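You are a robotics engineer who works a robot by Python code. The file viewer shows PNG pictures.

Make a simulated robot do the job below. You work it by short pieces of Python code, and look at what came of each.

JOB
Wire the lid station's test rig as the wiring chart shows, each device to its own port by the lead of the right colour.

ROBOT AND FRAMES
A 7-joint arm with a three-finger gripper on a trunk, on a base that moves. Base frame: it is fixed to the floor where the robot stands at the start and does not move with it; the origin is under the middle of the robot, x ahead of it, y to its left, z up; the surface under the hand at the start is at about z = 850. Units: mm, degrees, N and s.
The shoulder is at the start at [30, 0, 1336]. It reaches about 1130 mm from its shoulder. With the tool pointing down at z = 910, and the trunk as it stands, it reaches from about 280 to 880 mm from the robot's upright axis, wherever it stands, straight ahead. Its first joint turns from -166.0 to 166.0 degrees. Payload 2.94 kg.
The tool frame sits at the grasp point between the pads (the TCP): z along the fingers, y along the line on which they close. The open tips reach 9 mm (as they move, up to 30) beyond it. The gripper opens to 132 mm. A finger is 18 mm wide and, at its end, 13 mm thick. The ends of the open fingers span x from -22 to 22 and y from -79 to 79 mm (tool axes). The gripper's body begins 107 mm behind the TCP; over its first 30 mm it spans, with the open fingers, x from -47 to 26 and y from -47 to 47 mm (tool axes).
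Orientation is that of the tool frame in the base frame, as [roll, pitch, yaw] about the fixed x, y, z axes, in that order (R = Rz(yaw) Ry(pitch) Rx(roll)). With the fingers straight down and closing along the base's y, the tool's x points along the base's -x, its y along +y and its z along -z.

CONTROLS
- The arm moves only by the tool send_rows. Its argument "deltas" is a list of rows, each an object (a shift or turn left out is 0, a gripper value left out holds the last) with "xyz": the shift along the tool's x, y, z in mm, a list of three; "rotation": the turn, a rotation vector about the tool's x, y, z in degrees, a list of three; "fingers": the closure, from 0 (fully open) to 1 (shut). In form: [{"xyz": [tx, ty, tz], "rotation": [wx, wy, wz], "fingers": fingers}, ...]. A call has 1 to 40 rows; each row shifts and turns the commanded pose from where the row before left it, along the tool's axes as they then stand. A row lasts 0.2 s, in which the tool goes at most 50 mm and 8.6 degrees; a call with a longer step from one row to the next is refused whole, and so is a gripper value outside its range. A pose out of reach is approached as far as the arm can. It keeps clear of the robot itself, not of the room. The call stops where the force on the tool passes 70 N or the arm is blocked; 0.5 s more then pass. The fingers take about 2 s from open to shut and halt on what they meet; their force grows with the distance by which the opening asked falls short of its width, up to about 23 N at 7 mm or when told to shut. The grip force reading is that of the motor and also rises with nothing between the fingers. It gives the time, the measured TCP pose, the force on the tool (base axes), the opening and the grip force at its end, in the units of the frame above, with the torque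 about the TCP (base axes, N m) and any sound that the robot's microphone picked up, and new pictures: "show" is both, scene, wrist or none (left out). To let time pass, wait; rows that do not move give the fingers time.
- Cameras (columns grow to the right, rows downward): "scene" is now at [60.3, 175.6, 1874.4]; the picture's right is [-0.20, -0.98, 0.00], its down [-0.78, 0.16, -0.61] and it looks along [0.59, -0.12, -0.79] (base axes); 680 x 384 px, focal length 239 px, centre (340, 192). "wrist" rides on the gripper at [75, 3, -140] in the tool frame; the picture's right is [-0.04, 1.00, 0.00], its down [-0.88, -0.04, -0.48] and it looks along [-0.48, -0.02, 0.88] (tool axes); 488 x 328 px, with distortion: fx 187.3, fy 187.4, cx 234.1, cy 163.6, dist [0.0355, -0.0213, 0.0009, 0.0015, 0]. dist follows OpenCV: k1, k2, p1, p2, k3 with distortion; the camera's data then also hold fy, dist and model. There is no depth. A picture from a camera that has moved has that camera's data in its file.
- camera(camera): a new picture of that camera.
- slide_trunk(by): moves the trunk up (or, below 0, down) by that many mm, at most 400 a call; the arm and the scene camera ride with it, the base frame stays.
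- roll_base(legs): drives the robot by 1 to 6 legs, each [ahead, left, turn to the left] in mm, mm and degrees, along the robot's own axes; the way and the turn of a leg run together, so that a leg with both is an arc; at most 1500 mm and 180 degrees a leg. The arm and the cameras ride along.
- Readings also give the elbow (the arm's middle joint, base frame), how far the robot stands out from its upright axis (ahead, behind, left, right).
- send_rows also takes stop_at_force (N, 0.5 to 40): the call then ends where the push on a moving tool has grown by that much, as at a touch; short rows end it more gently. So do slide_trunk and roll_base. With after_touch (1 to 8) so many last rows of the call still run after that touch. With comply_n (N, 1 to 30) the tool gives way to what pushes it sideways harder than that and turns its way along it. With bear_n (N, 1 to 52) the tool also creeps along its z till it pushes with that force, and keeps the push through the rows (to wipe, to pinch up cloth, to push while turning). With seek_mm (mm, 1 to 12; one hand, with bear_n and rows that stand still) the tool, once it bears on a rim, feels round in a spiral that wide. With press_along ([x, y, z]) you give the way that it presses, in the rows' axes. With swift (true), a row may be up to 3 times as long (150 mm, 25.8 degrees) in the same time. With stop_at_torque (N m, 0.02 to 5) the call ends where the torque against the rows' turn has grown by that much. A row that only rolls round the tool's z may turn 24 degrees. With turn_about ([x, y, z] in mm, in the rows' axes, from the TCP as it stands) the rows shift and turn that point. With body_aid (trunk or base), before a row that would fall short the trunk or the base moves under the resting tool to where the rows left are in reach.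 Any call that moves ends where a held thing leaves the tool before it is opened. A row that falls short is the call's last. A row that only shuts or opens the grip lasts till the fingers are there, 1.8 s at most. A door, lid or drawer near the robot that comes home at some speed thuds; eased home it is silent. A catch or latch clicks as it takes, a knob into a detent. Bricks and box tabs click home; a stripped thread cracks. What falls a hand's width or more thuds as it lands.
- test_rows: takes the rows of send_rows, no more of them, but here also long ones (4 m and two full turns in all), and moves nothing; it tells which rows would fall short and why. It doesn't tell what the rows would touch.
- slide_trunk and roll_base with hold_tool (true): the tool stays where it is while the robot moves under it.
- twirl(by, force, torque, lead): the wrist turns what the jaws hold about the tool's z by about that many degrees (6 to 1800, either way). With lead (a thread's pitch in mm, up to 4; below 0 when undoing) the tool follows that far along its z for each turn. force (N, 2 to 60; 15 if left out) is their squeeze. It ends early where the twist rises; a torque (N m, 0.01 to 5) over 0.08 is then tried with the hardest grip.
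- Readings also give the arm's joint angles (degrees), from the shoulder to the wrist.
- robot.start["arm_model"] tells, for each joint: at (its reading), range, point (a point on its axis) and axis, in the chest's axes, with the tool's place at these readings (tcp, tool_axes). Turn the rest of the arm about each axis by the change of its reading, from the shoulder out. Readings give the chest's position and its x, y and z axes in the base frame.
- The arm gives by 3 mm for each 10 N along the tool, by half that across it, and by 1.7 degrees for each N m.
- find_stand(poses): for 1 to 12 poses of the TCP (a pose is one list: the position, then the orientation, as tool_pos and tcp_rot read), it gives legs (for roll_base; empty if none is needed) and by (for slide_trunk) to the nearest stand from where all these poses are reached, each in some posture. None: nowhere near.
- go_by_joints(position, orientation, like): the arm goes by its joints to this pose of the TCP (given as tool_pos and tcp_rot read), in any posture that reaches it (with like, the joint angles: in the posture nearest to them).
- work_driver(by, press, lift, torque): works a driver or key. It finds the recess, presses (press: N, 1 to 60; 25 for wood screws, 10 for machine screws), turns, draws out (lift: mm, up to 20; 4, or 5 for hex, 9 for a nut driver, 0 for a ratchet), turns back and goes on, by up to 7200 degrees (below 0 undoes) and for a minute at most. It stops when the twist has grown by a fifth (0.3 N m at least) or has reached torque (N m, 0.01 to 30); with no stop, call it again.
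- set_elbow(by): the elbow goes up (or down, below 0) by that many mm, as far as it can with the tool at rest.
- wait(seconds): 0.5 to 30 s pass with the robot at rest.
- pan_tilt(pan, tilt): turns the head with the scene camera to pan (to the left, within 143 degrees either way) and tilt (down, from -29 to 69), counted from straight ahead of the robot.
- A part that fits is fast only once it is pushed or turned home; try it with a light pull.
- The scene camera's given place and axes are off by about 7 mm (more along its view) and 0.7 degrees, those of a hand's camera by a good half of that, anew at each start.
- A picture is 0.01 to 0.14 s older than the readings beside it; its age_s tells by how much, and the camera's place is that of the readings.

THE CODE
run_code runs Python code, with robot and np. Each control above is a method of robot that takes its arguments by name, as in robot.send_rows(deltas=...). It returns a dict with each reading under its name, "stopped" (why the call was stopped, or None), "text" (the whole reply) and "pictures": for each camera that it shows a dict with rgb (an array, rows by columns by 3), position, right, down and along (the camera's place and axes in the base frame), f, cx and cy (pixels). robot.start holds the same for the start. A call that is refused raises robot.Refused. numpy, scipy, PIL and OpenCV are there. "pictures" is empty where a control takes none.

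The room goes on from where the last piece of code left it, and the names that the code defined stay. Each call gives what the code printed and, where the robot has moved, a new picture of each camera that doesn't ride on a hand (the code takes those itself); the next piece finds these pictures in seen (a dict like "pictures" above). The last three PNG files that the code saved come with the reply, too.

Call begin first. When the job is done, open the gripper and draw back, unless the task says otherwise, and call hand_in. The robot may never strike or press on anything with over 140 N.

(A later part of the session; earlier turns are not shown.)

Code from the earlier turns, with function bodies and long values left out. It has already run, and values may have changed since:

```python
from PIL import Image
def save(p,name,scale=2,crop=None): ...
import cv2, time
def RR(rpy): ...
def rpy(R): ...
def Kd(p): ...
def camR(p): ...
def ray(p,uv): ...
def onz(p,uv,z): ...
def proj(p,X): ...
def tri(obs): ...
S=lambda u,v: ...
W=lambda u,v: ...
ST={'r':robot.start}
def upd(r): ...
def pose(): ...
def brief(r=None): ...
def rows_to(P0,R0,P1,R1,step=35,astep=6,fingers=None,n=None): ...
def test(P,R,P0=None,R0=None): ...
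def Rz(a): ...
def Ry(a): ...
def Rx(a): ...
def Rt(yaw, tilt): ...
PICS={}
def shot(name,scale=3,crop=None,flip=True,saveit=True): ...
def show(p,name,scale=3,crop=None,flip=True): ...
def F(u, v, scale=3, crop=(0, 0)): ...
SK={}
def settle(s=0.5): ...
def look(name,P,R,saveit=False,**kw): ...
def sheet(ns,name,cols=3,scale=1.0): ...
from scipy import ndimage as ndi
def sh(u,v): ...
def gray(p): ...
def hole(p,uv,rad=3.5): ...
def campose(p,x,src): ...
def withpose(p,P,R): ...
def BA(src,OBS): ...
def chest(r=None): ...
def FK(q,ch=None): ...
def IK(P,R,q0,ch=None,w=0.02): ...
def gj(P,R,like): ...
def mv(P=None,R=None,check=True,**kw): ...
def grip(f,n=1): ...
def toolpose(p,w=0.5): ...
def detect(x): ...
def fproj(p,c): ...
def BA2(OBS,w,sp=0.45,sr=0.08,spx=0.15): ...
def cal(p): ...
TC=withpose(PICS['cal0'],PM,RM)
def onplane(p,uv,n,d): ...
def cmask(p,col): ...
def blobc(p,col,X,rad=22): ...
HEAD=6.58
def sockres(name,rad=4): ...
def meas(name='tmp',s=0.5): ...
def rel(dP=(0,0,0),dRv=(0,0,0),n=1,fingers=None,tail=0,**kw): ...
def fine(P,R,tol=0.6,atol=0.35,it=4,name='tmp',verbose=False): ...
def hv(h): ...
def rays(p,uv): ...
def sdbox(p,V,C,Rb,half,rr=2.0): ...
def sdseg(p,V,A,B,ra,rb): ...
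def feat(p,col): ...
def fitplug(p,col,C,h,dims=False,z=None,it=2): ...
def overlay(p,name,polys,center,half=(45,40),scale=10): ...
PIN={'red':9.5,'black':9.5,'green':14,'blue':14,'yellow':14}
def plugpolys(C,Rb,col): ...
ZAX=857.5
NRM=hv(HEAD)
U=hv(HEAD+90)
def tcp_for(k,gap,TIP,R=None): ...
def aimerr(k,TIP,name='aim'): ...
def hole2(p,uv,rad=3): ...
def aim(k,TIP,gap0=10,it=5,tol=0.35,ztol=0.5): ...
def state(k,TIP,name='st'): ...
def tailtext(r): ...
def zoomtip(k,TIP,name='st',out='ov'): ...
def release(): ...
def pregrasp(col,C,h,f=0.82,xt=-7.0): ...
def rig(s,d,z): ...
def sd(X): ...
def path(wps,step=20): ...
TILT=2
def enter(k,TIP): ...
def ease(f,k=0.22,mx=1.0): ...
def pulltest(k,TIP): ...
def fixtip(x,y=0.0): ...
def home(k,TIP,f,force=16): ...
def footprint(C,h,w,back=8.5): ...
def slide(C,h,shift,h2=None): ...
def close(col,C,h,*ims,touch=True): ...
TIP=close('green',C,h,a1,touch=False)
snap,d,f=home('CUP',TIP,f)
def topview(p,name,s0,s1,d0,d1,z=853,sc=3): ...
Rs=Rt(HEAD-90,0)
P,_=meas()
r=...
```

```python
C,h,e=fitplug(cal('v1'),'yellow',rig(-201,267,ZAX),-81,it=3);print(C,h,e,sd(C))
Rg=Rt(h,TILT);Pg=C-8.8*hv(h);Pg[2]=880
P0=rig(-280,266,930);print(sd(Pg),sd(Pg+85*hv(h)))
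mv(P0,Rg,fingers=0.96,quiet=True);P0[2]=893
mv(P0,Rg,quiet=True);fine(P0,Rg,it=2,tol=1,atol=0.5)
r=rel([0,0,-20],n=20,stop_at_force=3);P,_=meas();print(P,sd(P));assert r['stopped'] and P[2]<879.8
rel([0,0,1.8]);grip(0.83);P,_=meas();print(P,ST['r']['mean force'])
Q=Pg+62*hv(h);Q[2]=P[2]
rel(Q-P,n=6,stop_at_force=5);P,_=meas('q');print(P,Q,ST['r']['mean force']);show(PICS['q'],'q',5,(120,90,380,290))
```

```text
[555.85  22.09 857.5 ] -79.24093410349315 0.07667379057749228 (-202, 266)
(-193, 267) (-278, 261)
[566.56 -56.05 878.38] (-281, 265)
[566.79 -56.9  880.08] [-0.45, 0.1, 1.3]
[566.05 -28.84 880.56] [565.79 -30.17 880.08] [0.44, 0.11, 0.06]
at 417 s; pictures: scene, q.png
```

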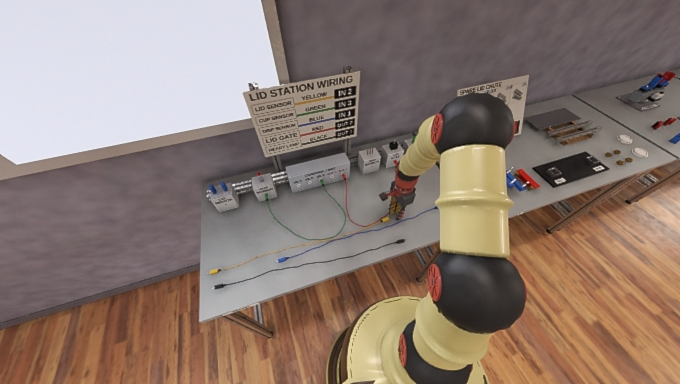

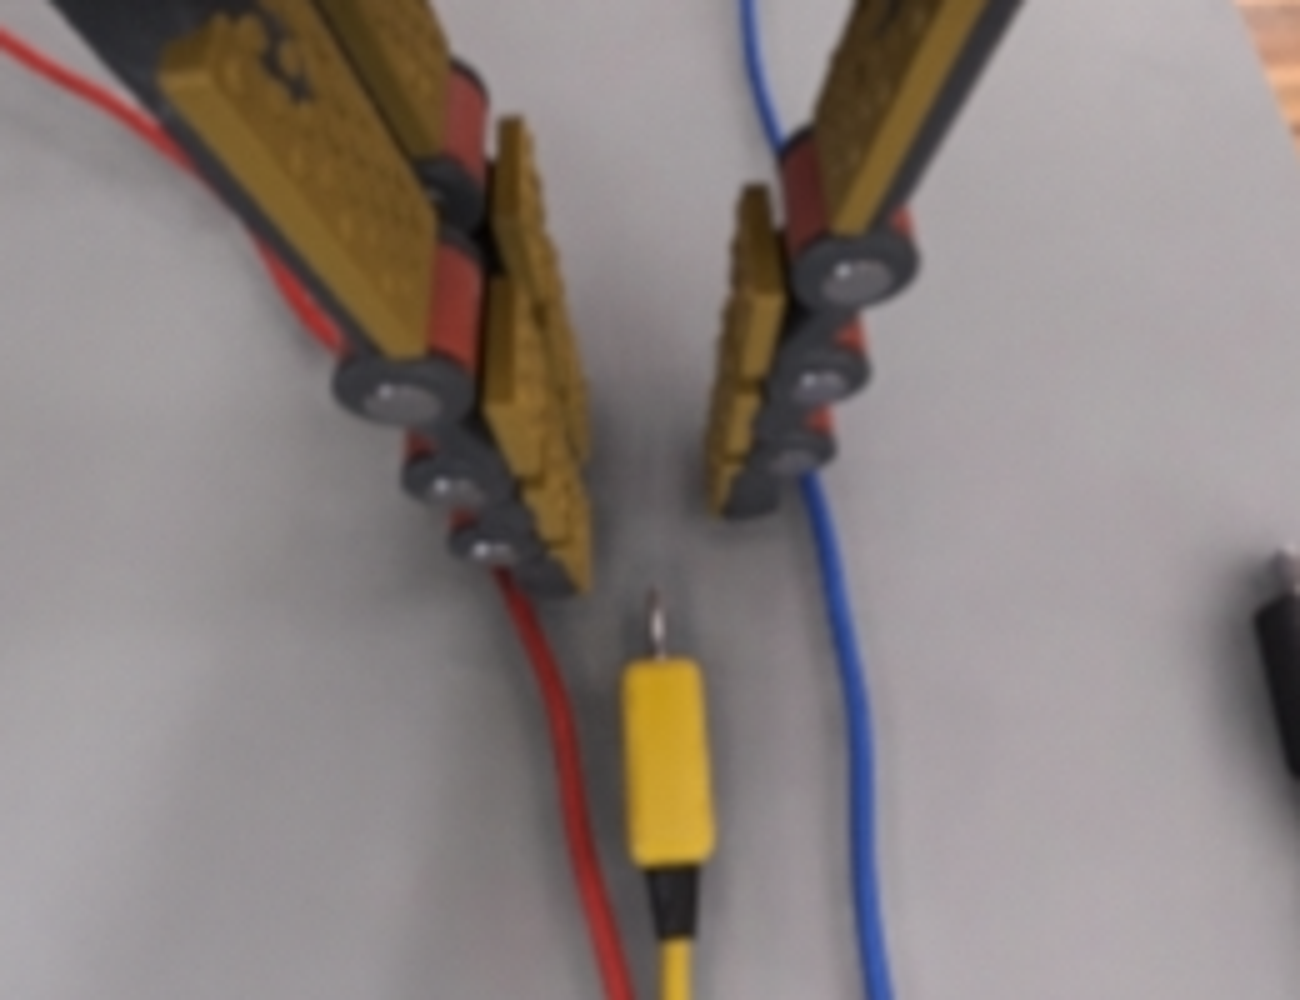

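```python
_feat=feat
def feat(p,col):
    if col!='yellow': return _feat(p,col)
    a=np.asarray(p['rgb']).astype(float);m=np.minimum(a[...,0],a[...,1])-a[...,2]
    return _feat(p,col)*np.clip((a[...,1]-60)/60,0,1)*0+np.clip(m,0,200)/100
def reliefx(p,C):
    "tool x of the body's centre, from the black relief's two ends along the plug's axis"
    t=p['TR'].T@(C-p['TP']);xs=np.arange(-2,26,0.1)
    zz=t[2]-(xs-t[0])*np.sin(np.radians(TILT))
    uv=proj(TC,np.c_[xs,0*xs+t[1],zz]);a=np.asarray(p['rgb']).astype(float).max(2)
    v=ndi.map_coordinates(a,[uv[:,1],uv[:,0]],order=3);i=np.argmin(ndi.gaussian_filter1d(v,15));lo=v[i]
    hi=np.median(v[min(len(v)-5,i+70):]);j=i+np.argmax(v[i:]>(lo+hi)/2)
    return xs[j]
print('green ref',reliefx(cal('g2'),cal('g2')['TP']+cal('g2')['TR']@np.array([-7.45,0.2,22])),'for fit -7.45')
p=cal('q');C,h2,e=fitplug(p,'yellow',C,h,it=3);print(C,h2,e,p['TR'].T@(C-p['TP']))
Pg=C-8.6*hv(h);d=Pg-p['TP'];d[2]=-0.3
r=rel(d,n=12,stop_at_force=5);tailtext(r);meas('g1');p=cal('g1');print(p['TP'],ST['r']['mean force'])
print(p['TR'].T@(C-p['TP']),reliefx(p,C));C2,h2,e=fitplug(p,'yellow',C,h);print(p['TR'].T@(C2-p['TP']),h2,e)
a1,_=overlay(p,'ov',plugpolys(C,Rz(h),'yellow'),C,half=(45,45))
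```

```text
green ref 16.500000000000018 for fit -7.45
[555.64  21.37 857.5 ] -78.28697818552418 0.06897885264741675 [52.1  -0.74 21.11]
  > [] []
[553.57  28.78 880.64] [-0.24, -0.28, 0.07]
[-6.77  0.76 23.41] 17.30000000000002
[-6.57  0.42 23.41] -75.5851778411888 0.09580263554639788
at 421 s; pictures: scene, ov.png
```

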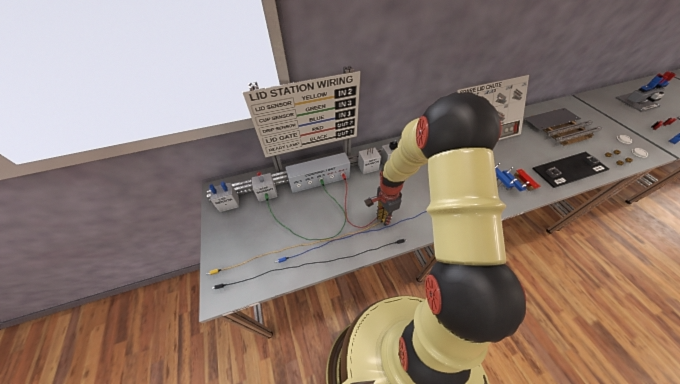

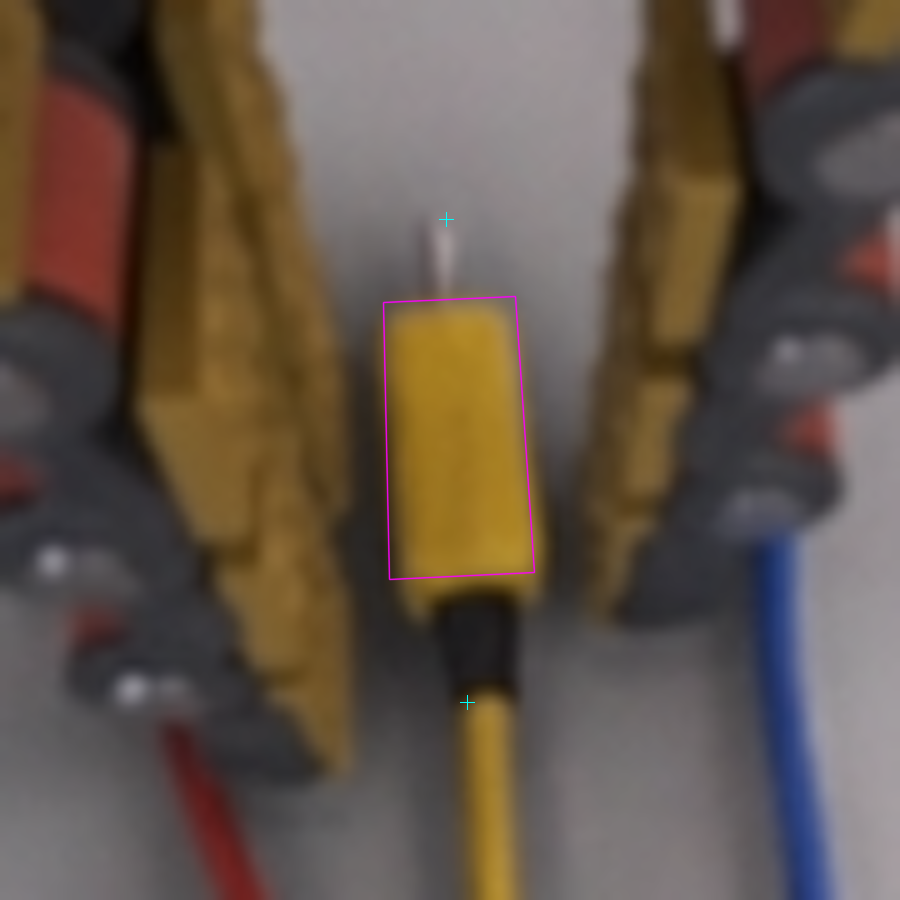

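```python
def close(col,C,h,*ims,touch=True):
    if touch:
        grip(0.868);settle(0.5)
        r=rel([0,0,-8],n=16,stop_at_force=3.2);assert r['stopped'],r['text']
        P,R=meas('g1');print(' touch z',P[2],ST['r']['mean force'],ST['r']['grip_width'])
        assert P[2]<881.2
    r=grip(1.0);meas('g2');p=cal('g2');print(' grip',ST['r']['grip_width'],ST['r']['mean force'],p['TP'])
    assert 12<ST['r']['grip_width']<14.5
    t=np.array([-7.4,0.2,22.0])
    if col!='black': t[0]=reliefx(p,p['TP']+p['TR']@t)-23.95
    print(' held',t);C2=p['TP']+p['TR']@t
    tip=fixtip(t[0]-14.7-PIN[col]-0.2)
    a2,_=overlay(p,None,plugpolys(C2,Rz(h),col),C2,half=(24,40))
    rel([0,0,14],n=4);meas('g3',1.0);p3=cal('g3');print(' lifted',ST['r']['grip_width'],ST['r']['mean force'])
    a3,_=overlay(p3,None,[[p3['TP']+p3['TR']@tip]],p3['TP']+p3['TR']@t,half=(24,40))
    Image.fromarray(np.hstack([ims[0],a2,a3])).save('ov.png');print(' TIP',tip)
    return tip
a1,_=overlay(p,None,[],C,half=(24,40))
rel(-0.7*hv(h))
TIP=close('yellow',C,h,a1)
```

```text
touch z 880.4640645944714 [0.14, -0.21, 1.89] 17.7
 grip 13.1 [0.0, 0.41, 0.94] [553.43  29.63 880.44]
 held [-7.75  0.2  22.  ]
 lifted 13.1 [-0.16, 0.15, -0.18]
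 TIP [-36.65   0.    23.48]
at 428 s; pictures: scene, ov.png
```

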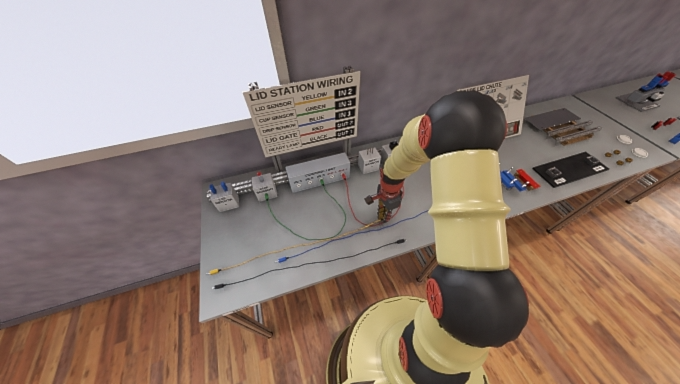

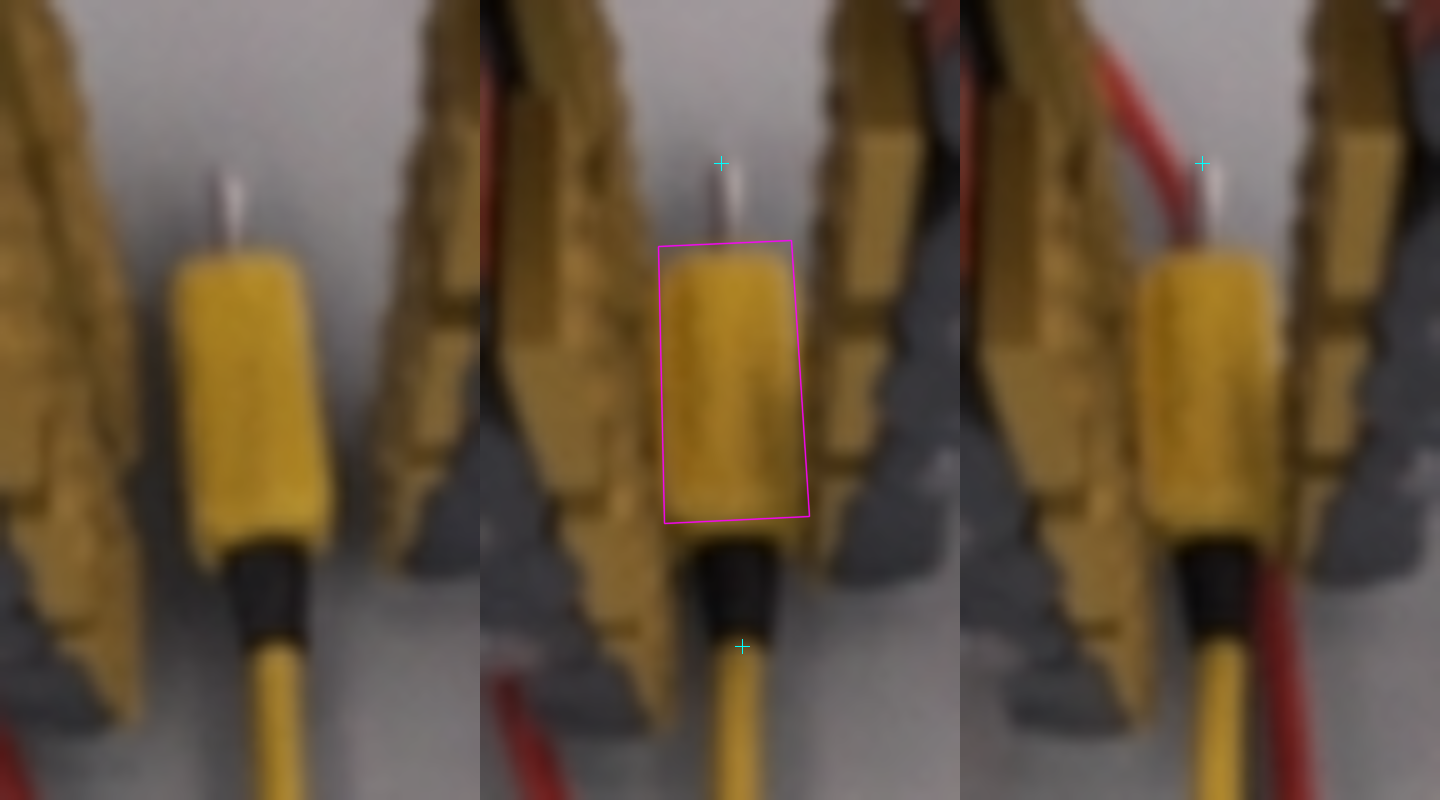

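```python
TIP[1]=-0.25;TIP[2]+=0.3
path([(-185,255,930,-70),(-140,190,945,-35),(-40,140,950,0),(52,110,935,HEAD),(52,75,918,HEAD)],step=15)
meas('a0');show(PICS['a0'],'a0',2)
d,f=enter('IN2',TIP)
```

```text
> [] []
t 434.7 pos [717.7, 292.8, 918.2] rot [179.9, 2.3, -173.4] F [-0.2, -1.4, 0.6] T [0.01, -0.01, 0.02] w 13.1 ff 23.0 stop None J [-14.5, 30.5, 26.1, 79.0, -0.4, 41.7, 8.2]
  gap 36.9 lat 3.68 (by pose 3.39) dz 0.65 (by sight 0.68) [-0.02  0.27 -0.06]
  gap 10.3 lat -0.18 (by pose -1.08) dz 0.16 (by sight -0.02) [-0.03  0.26 -0.05]
  > [] ["stopped in row 11: the force on the tool changed by as much as was asked; the commanded pose now lies on the row's line, as far along as the tool got"]
  depth 0.3 lat 0.7 dz -0.4 | F along -1.4 lat -0.8 up 2.3 T [0.0, -0.06, -0.04] w 13.1
at 441 s; pictures: scene, a0.png, ov.png
```

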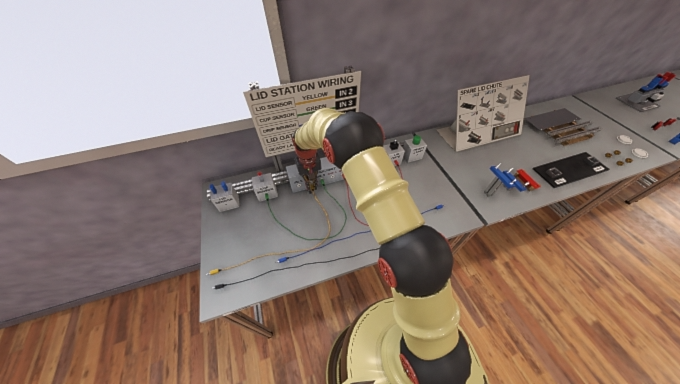

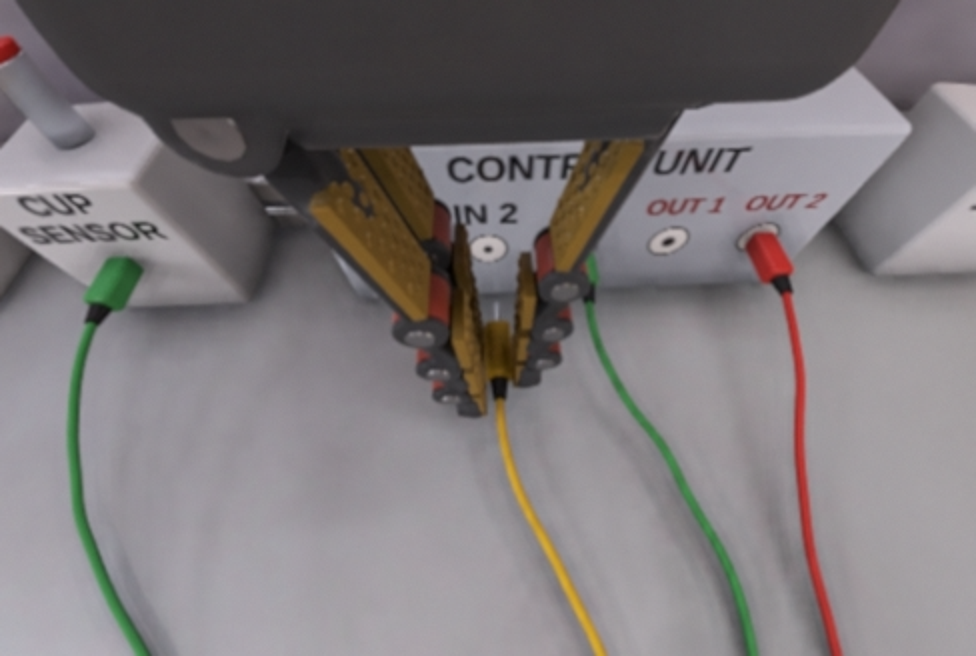

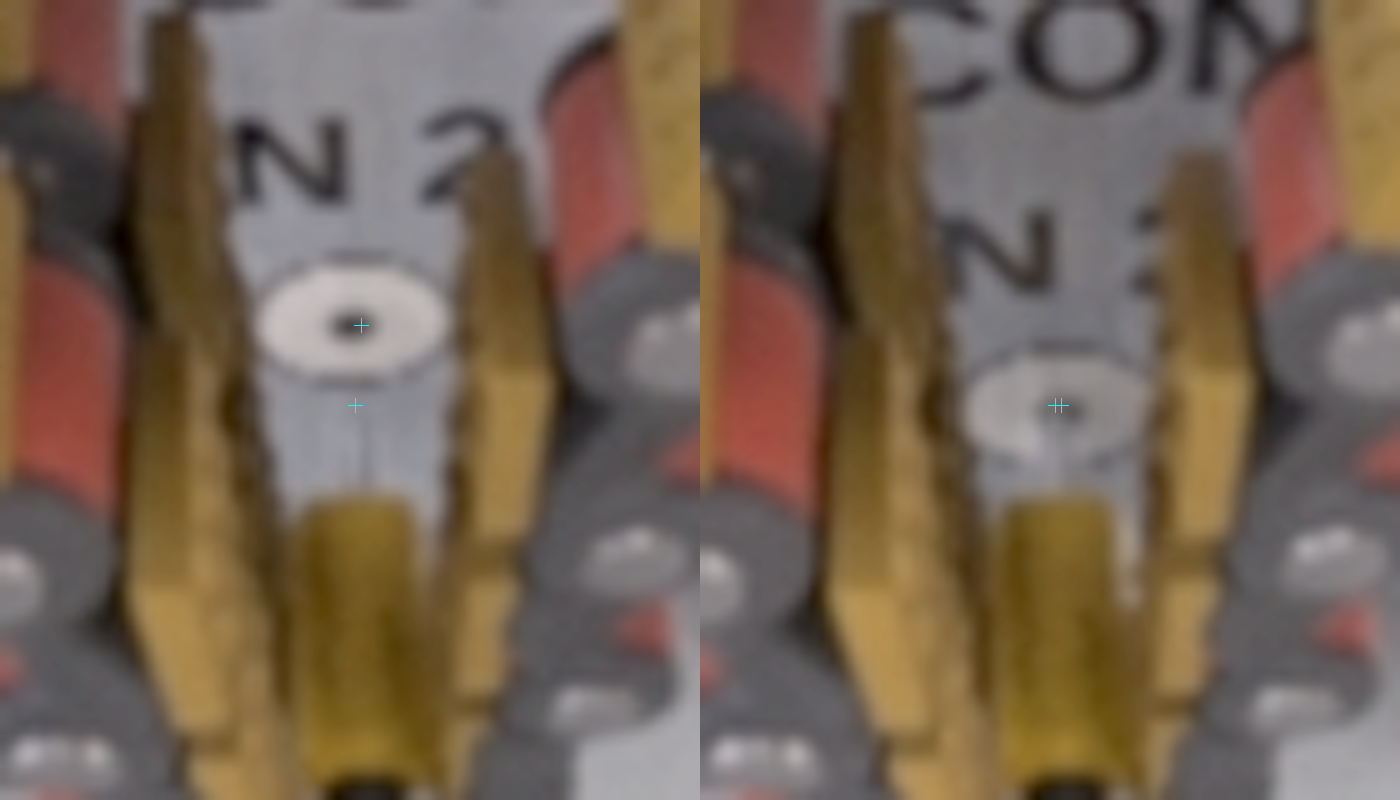

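```python
rel(-0.8*NRM-0.4*U+[0,0,0.9])
r=rel(12*NRM,n=20,stop_at_force=6);tailtext(r);d,f=state('IN2',TIP);zoomtip('IN2',TIP);
```

```text
> [] ["stopped in row 19: the force on the tool changed by as much as was asked; the commanded pose now lies on the row's line, as far along as the tool got"]
  depth 7.5 lat 0.8 dz 0.6 | F along -0.3 lat -0.6 up -0.8 T [-0.03, 0.04, -0.03] w 13.1
at 447 s; pictures: scene, ov.png
```

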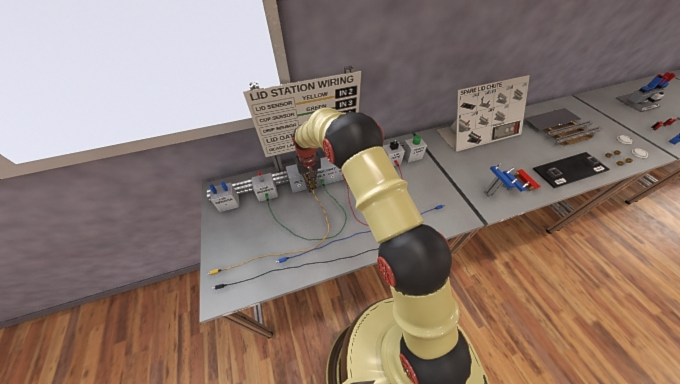

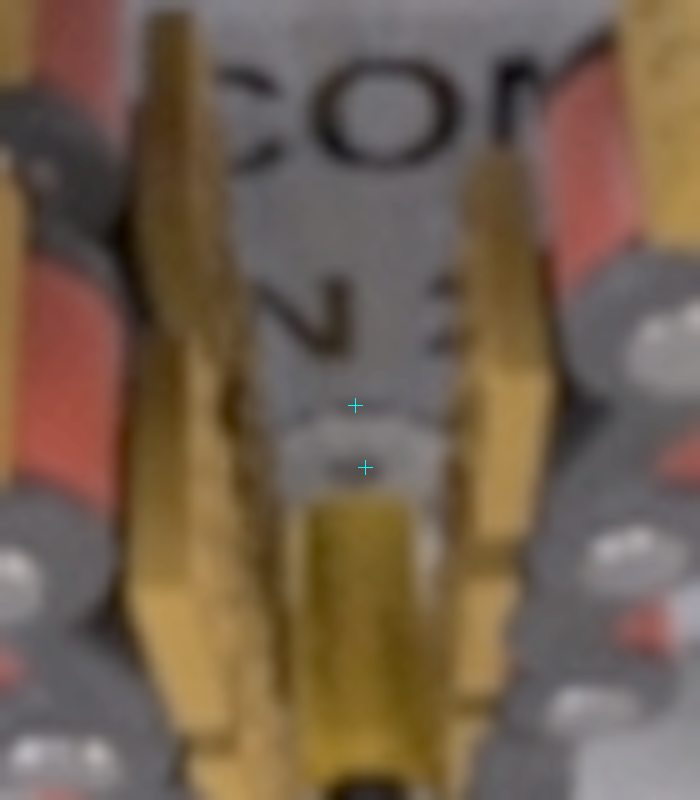

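```python
snap,d,f=home('IN2',TIP,f)
if snap and d>12 and pulltest('IN2',TIP):
    release()
    mv(rig(52,100,1000),Rt(HEAD,TILT),fingers=0.6,quiet=True)
    mv(rig(150,230,1020),Rt(HEAD,TILT),fingers=0.6,quiet=True)
    r=upd(robot.roll_base(legs=[[-15,190,0]]));print(r['stopped'],r['robot x, y, heading'])
    mv(rig(400,230,1000),Rt(HEAD,TILT),fingers=0.0,quiet=True);meas('v0');show(PICS['v0'],'v0')
```

```text
> ['heard: snap'] ['heard: snap', "stopped in row 25: the force on the tool changed by as much as was asked; the commanded pose now lies on the row's line, as far along as the tool got"]
  depth 13.9 lat -0.4 dz 0.1 | F along -2.6 lat -1.5 up -0.3 T [-0.08, 0.04, 0.0] w 13.1
  depth 13.9 lat -0.4 dz 0.1 | F along -3.5 lat -2.4 up 0.2 T [-0.07, 0.05, -0.09] w 13.1
  depth 13.5 lat -0.9 dz 0.8 | F along -0.9 lat -1.4 up -0.2 T [-0.06, 0.05, -0.06] w 13.1
  depth 13.9 lat 0.1 dz 0.5 | F along 1.7 lat -2.3 up -1.2 T [-0.08, 0.01, -0.08] w 13.1
  depth 13.8 lat 0.1 dz 0.5 | F along 3.5 lat -2.3 up -2.9 T [-0.04, 0.04, -0.09] w 13.1
  depth 13.9 lat -0.8 dz 0.4 | F along 1.5 lat -1.7 up -3.1 T [-0.05, 0.04, -0.01] w 13.1
 pull ok True
  > [] []
  > [] []
None [35.1, 319.3, -0.1]
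at 469 s; pictures: scene, ov.png, v0.png
```

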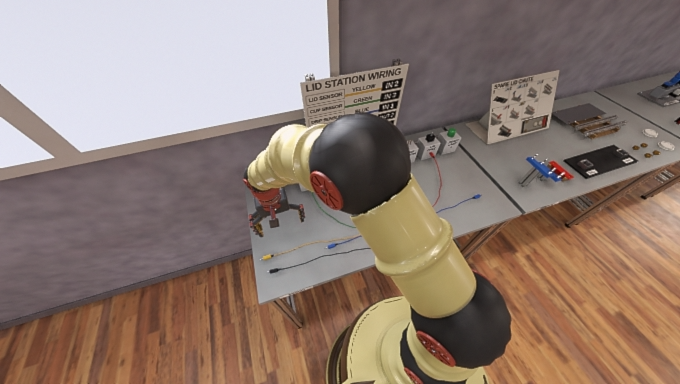

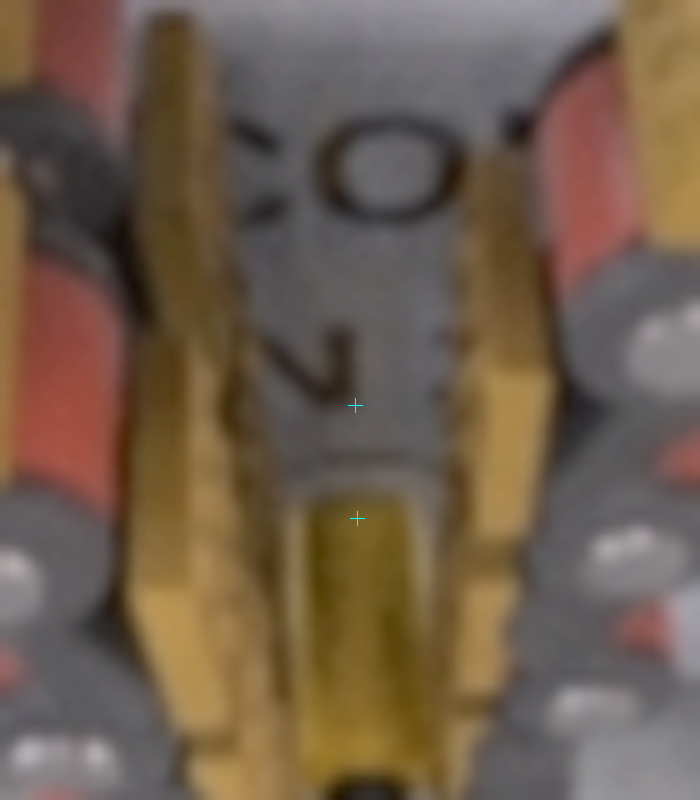

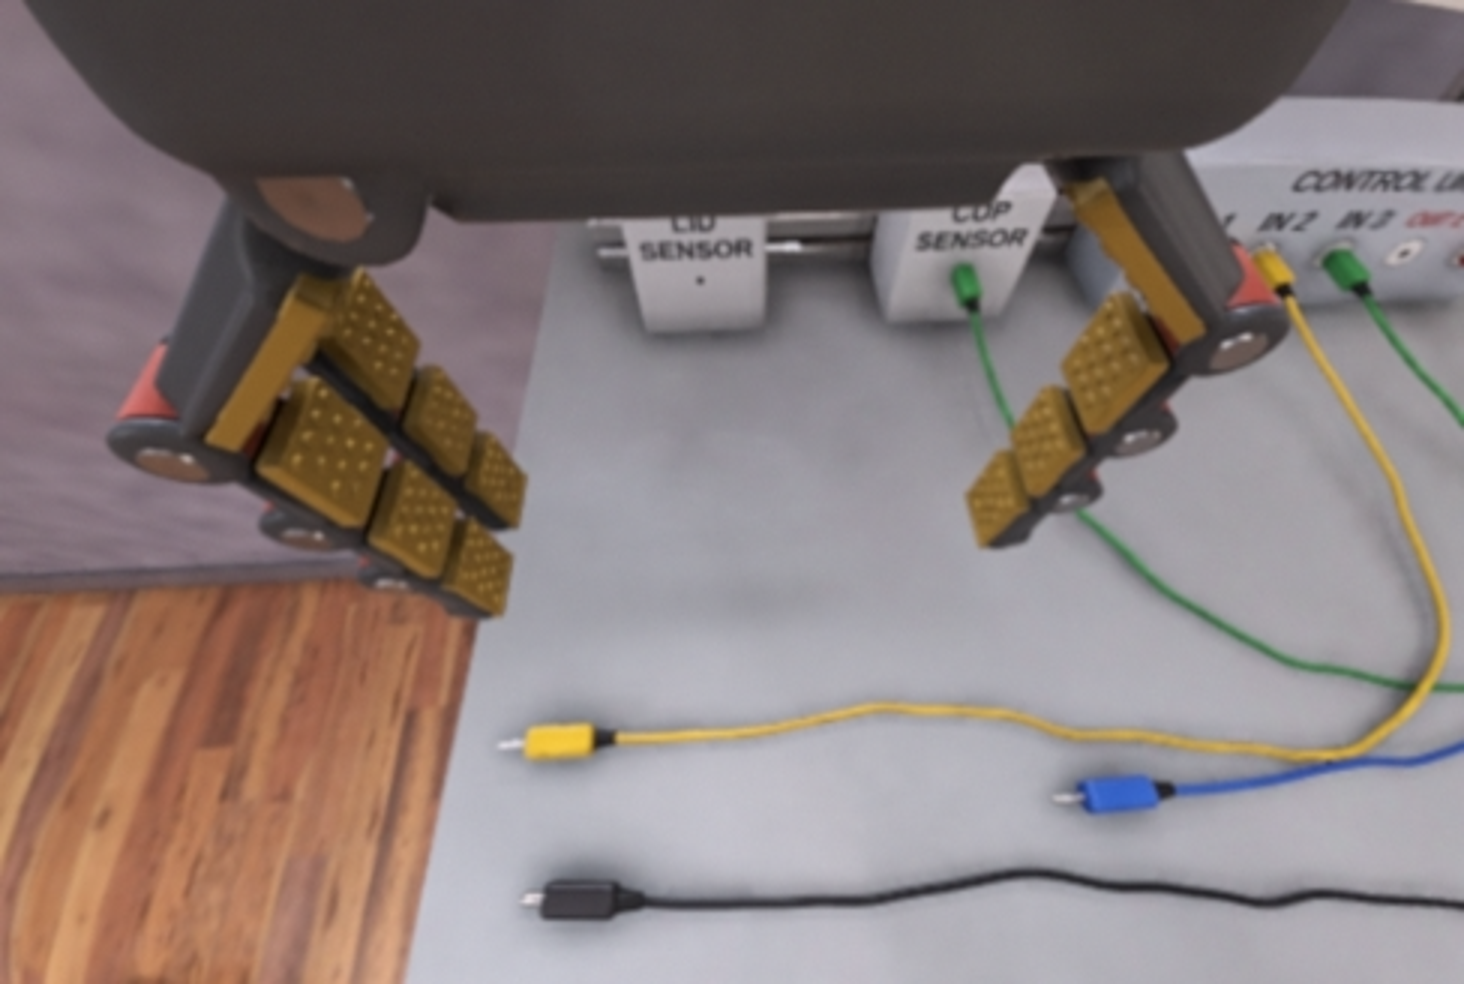

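```python
p=cal('v0');hh=hole2(p,proj(p,SK['LID'])[0]);X=onplane(p,hh,NRM,SK['CUP']@NRM);print(X,SK['LID'])
SK['LID']=SK['LID']+(SK['CUP']-SK['LID'])@NRM*NRM*0.8;SK['LID'][2]=895.3;print(SK['LID'])
C=onz(p,F(560,741),ZAX+2);print(C,sd(C))
mv(rig(440,260,970),Rt(70,TILT),fingers=0.62,quiet=True)
C,h,a0,a1=pregrasp('yellow',C,97,xt=-7.2)
TIP=close('yellow',C,h,a1)
```

```text
[749.41 671.08 894.06] [747.66 670.28 896.61]
[749.12 670.45 895.3 ]
[476.55 706.52 859.5 ] (487, 267)
hover fit [476.04 706.22 857.5 ] 96.53164200184446 0.0954938380052187
 in tool [-5.35  0.85 24.61] heading 95.9 z 881.9 er [ 0.06  0.2  -0.15] F [-0.44, 0.3, 0.56]
 in tool [-6.93 -0.82 24.4 ] heading 96.6 z 881.7 er [ 0.08  0.27 -0.16] F [0.16, -0.29, 0.03]
 touch z 879.2723749496533 [-0.31, -0.11, -0.1] 16.6
 grip 13.1 [-0.09, 0.36, -0.11] [476.6  697.79 879.36]
 held [-7.05  0.2  22.  ]
 lifted 13.1 [0.01, -0.17, 0.08]
 TIP [-35.95   0.    23.45]
at 487 s; pictures: scene, ov.png
```

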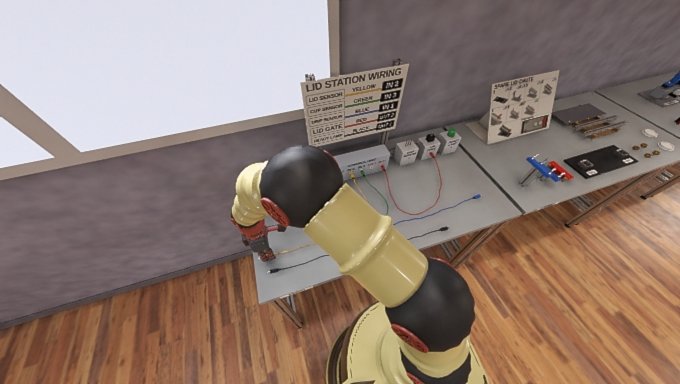

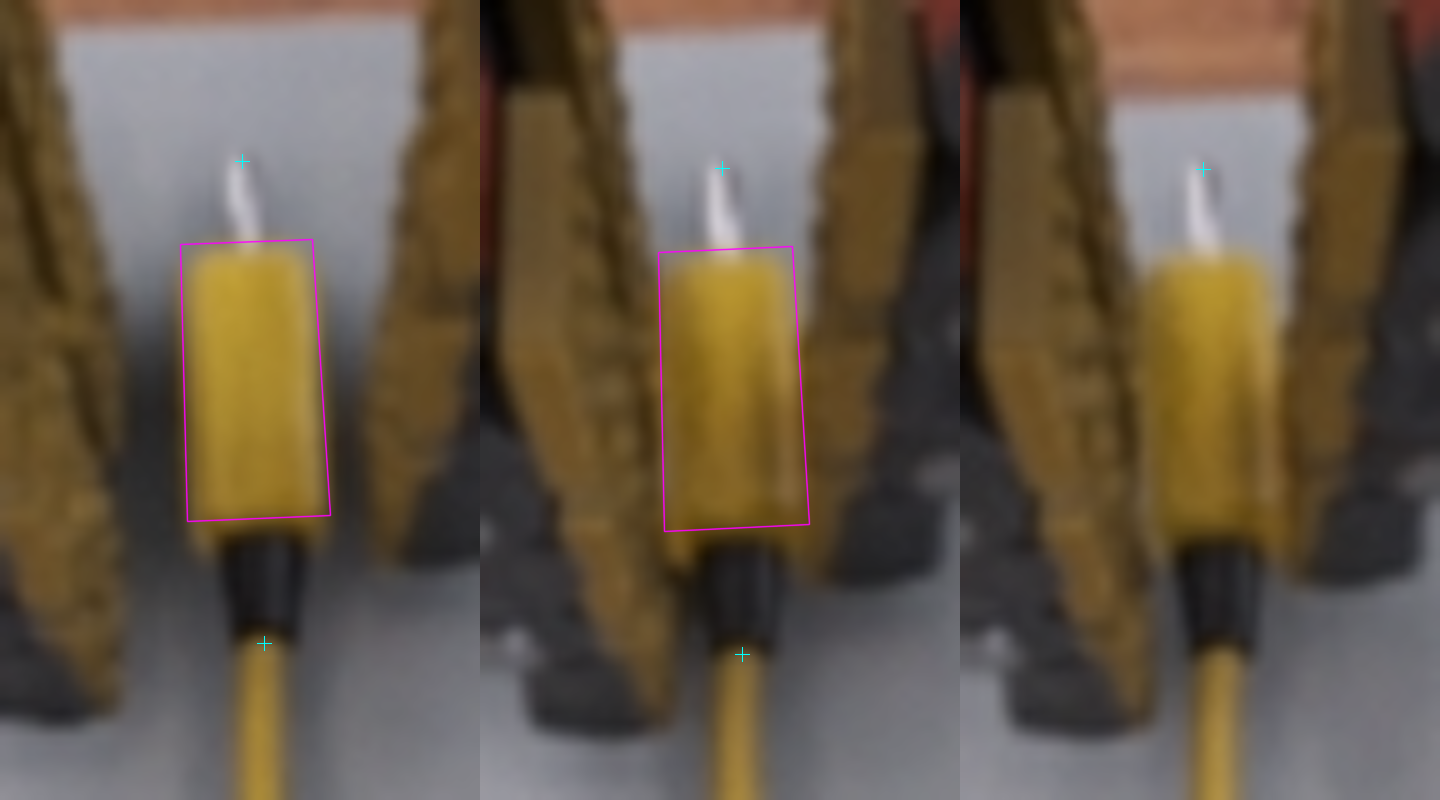

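```python
TIP[2]+=0.4
path([(470,225,910,75),(450,140,918,35),(420,75,918,HEAD)],step=14)
meas('a0');show(PICS['a0'],'a0',2)
d,f=enter('LID',TIP)
```

```text
> [] []
t 491.0 pos [675.8, 663.3, 918.3] rot [180.0, 2.5, -173.4] F [0.4, 0.3, -0.9] T [0.0, 0.02, -0.01] w 13.1 ff 22.8 stop None J [-29.8, 35.4, 24.5, 71.4, -1.3, 46.0, 24.0]
  gap 37.0 lat 0.69 (by pose 0.73) dz -1.15 (by sight 0.02) [0.12 0.32 0.02]
  gap 11.1 lat 0.03 (by pose -0.26) dz -0.10 (by sight -0.75) [ 0.13  0.32 -0.03]
  > [] ["stopped in row 11: the force on the tool changed by as much as was asked; the commanded pose now lies on the row's line, as far along as the tool got"]
  depth 1.1 lat -1.3 dz -0.7 | F along 0.4 lat -1.3 up 0.3 T [-0.05, 0.01, -0.01] w 13.1
at 498 s; pictures: scene, a0.png, ov.png
```

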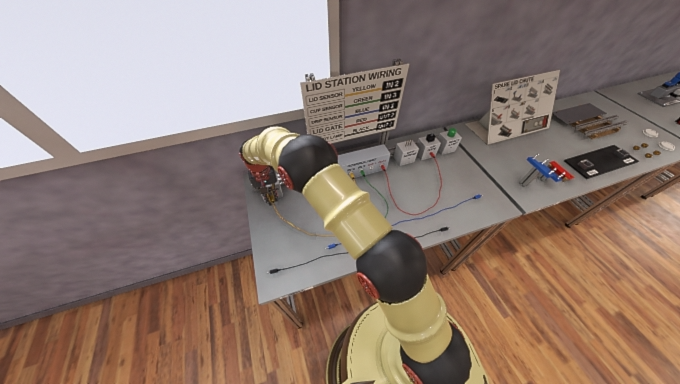

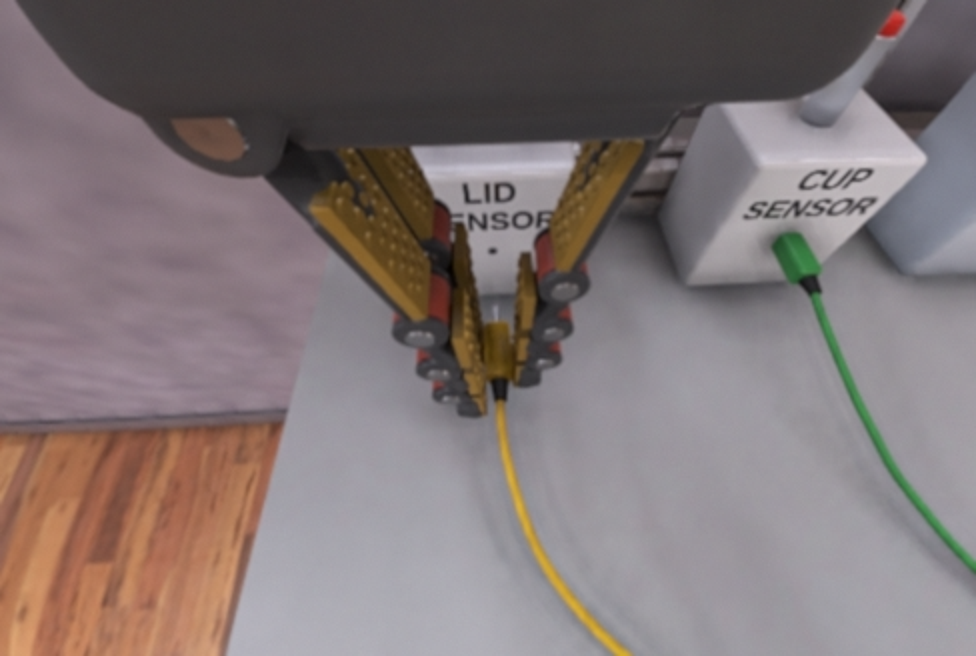

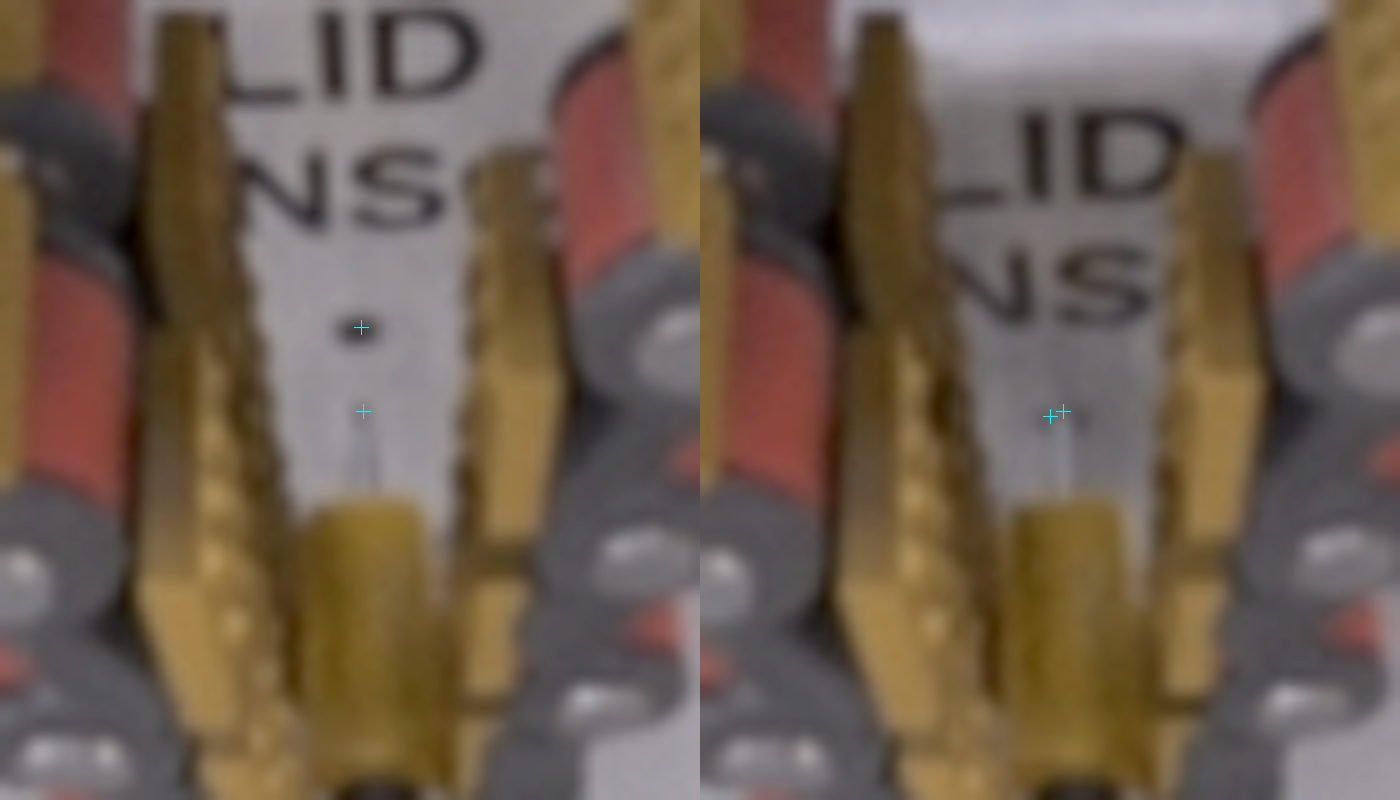

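```python
def finish(k,TIP,d,f,full):
    for i in range(2):
        if d>2.5: break
        ease(f);r=rel(12*NRM,n=20,stop_at_force=7);tailtext(r);d,f=state(k,TIP);zoomtip(k,TIP)
    if d<=2.5: print('NOT IN');return False
    snap,d,f=home(k,TIP,f)
    if snap and d>full-2 and pulltest(k,TIP):
        release();return True
    print('NOT HOME');return False
if finish('LID',TIP,d,f,14):
    mv(rig(420,100,1000),Rt(HEAD,TILT),fingers=0.4,quiet=True)
    mv(rig(200,230,1010),Rt(HEAD,TILT),fingers=0.0,quiet=True);meas('v0');show(PICS['v0'],'v0')
```

```text
> [] ["stopped in row 16: the force on the tool changed by as much as was asked; the commanded pose now lies on the row's line, as far along as the tool got"]
  depth 7.5 lat 0.2 dz -0.3 | F along -0.5 lat -1.3 up -0.2 T [-0.03, 0.01, -0.04] w 13.1
  > ['heard: snap'] ['heard: snap', "stopped in row 27: the force on the tool changed by as much as was asked; the commanded pose now lies on the row's line, as far along as the tool got"]
  depth 13.1 lat 0.3 dz -0.1 | F along -2.3 lat 0.9 up -0.4 T [-0.01, 0.09, -0.01] w 13.1
  depth 12.8 lat 0.3 dz -0.2 | F along -2.6 lat 0.2 up -1.1 T [-0.02, 0.1, 0.02] w 13.1
  depth 13.2 lat 0.5 dz 0.6 | F along 0.1 lat 2.1 up -2.7 T [0.06, 0.13, 0.04] w 13.1
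  depth 13.0 lat -0.1 dz 0.3 | F along 2.5 lat 2.0 up -2.1 T [0.01, 0.01, 0.06] w 13.1
  depth 13.4 lat -0.4 dz 0.2 | F along -0.7 lat 3.4 up -2.3 T [0.04, 0.09, 0.12] w 13.1
 pull ok True
  > [] []
  > [] []
at 522 s; pictures: scene, ov.png, v0.png
```

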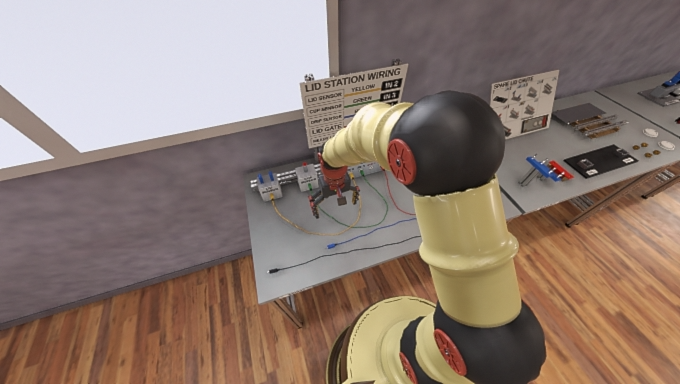

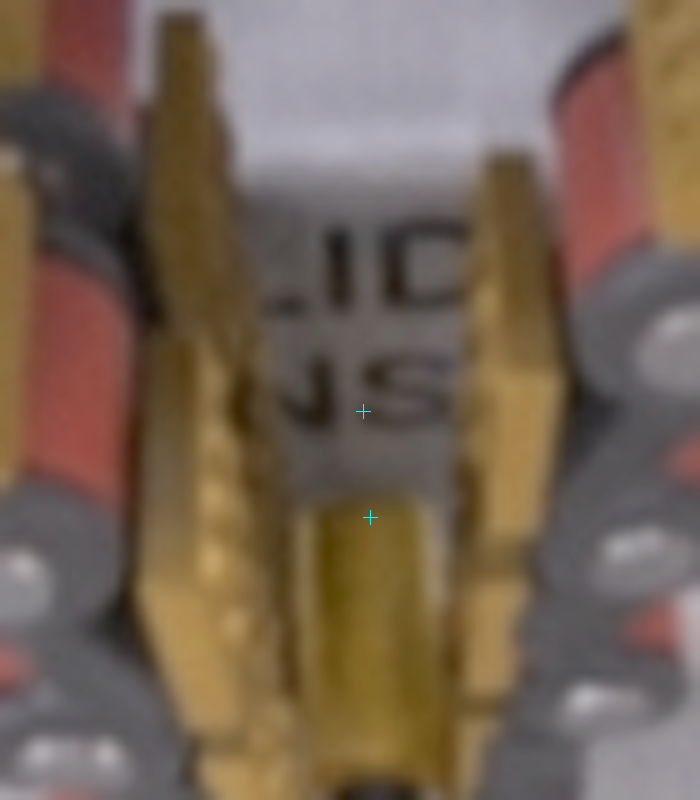

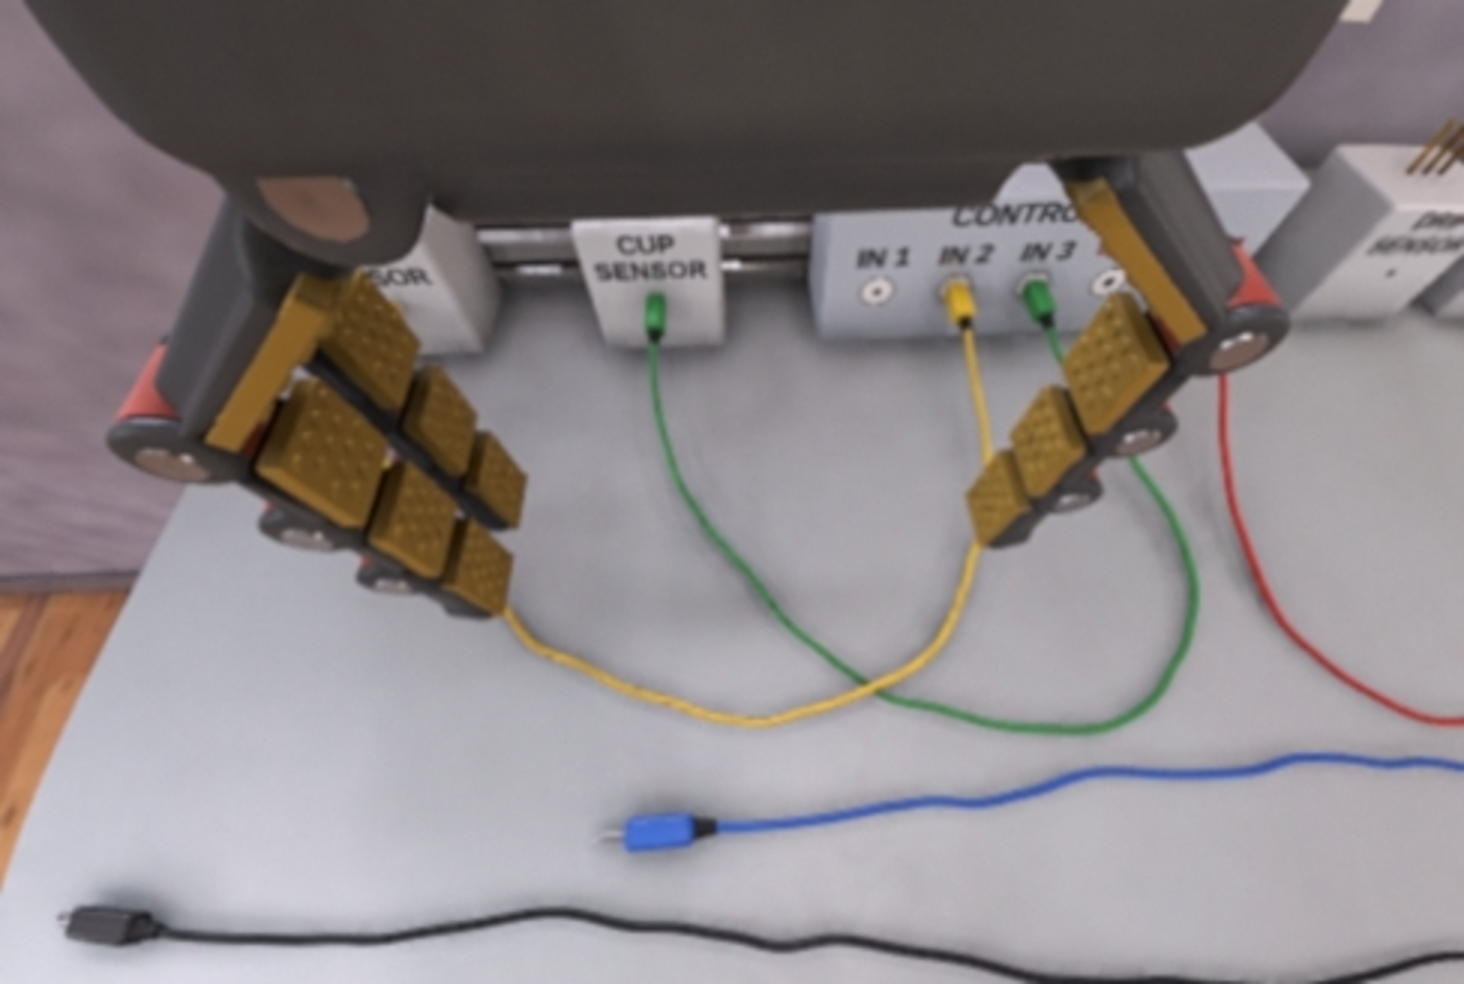

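```python
C=onz(cal('v0'),F(658,831),ZAX+2);print(C,sd(C))
mv(rig(230,290,970),Rt(70,TILT),fingers=0.62,quiet=True)
C,h,a0,a1=pregrasp('blue',C,98,xt=-7.2)
TIP=close('blue',C,h,a1)
```

```text
[470.69 459.35 859.5 ] (242, 301)
hover fit [470.61 458.11 857.5 ] 98.01930203666956 0.06126126625901253
 in tool [-8.38  0.58 25.64] heading 98.3 z 882.8 er [ 0.12 -0.05 -0.32] F [0.34, 0.06, -0.26]
 in tool [-8.63  0.33 24.39] heading 98.9 z 881.6 er [ 0.12  0.02 -0.27] F [-0.2, 0.06, -0.48]
 in tool [-7.24  0.56 23.24] heading 98.6 z 880.5 er [ 0.2  -0.09  0.24] F [0.14, 0.08, 0.12]
 touch z 880.3746922463936 [-0.16, 0.13, -0.22] 18.0
 grip 13.0 [-0.77, -0.34, 0.67] [470.57 450.28 879.35]
 held [-5.95  0.2  22.  ]
 lifted 13.0 [0.07, 0.04, -0.09]
 TIP [-34.85   0.    23.42]
at 543 s; pictures: scene, ov.png
```

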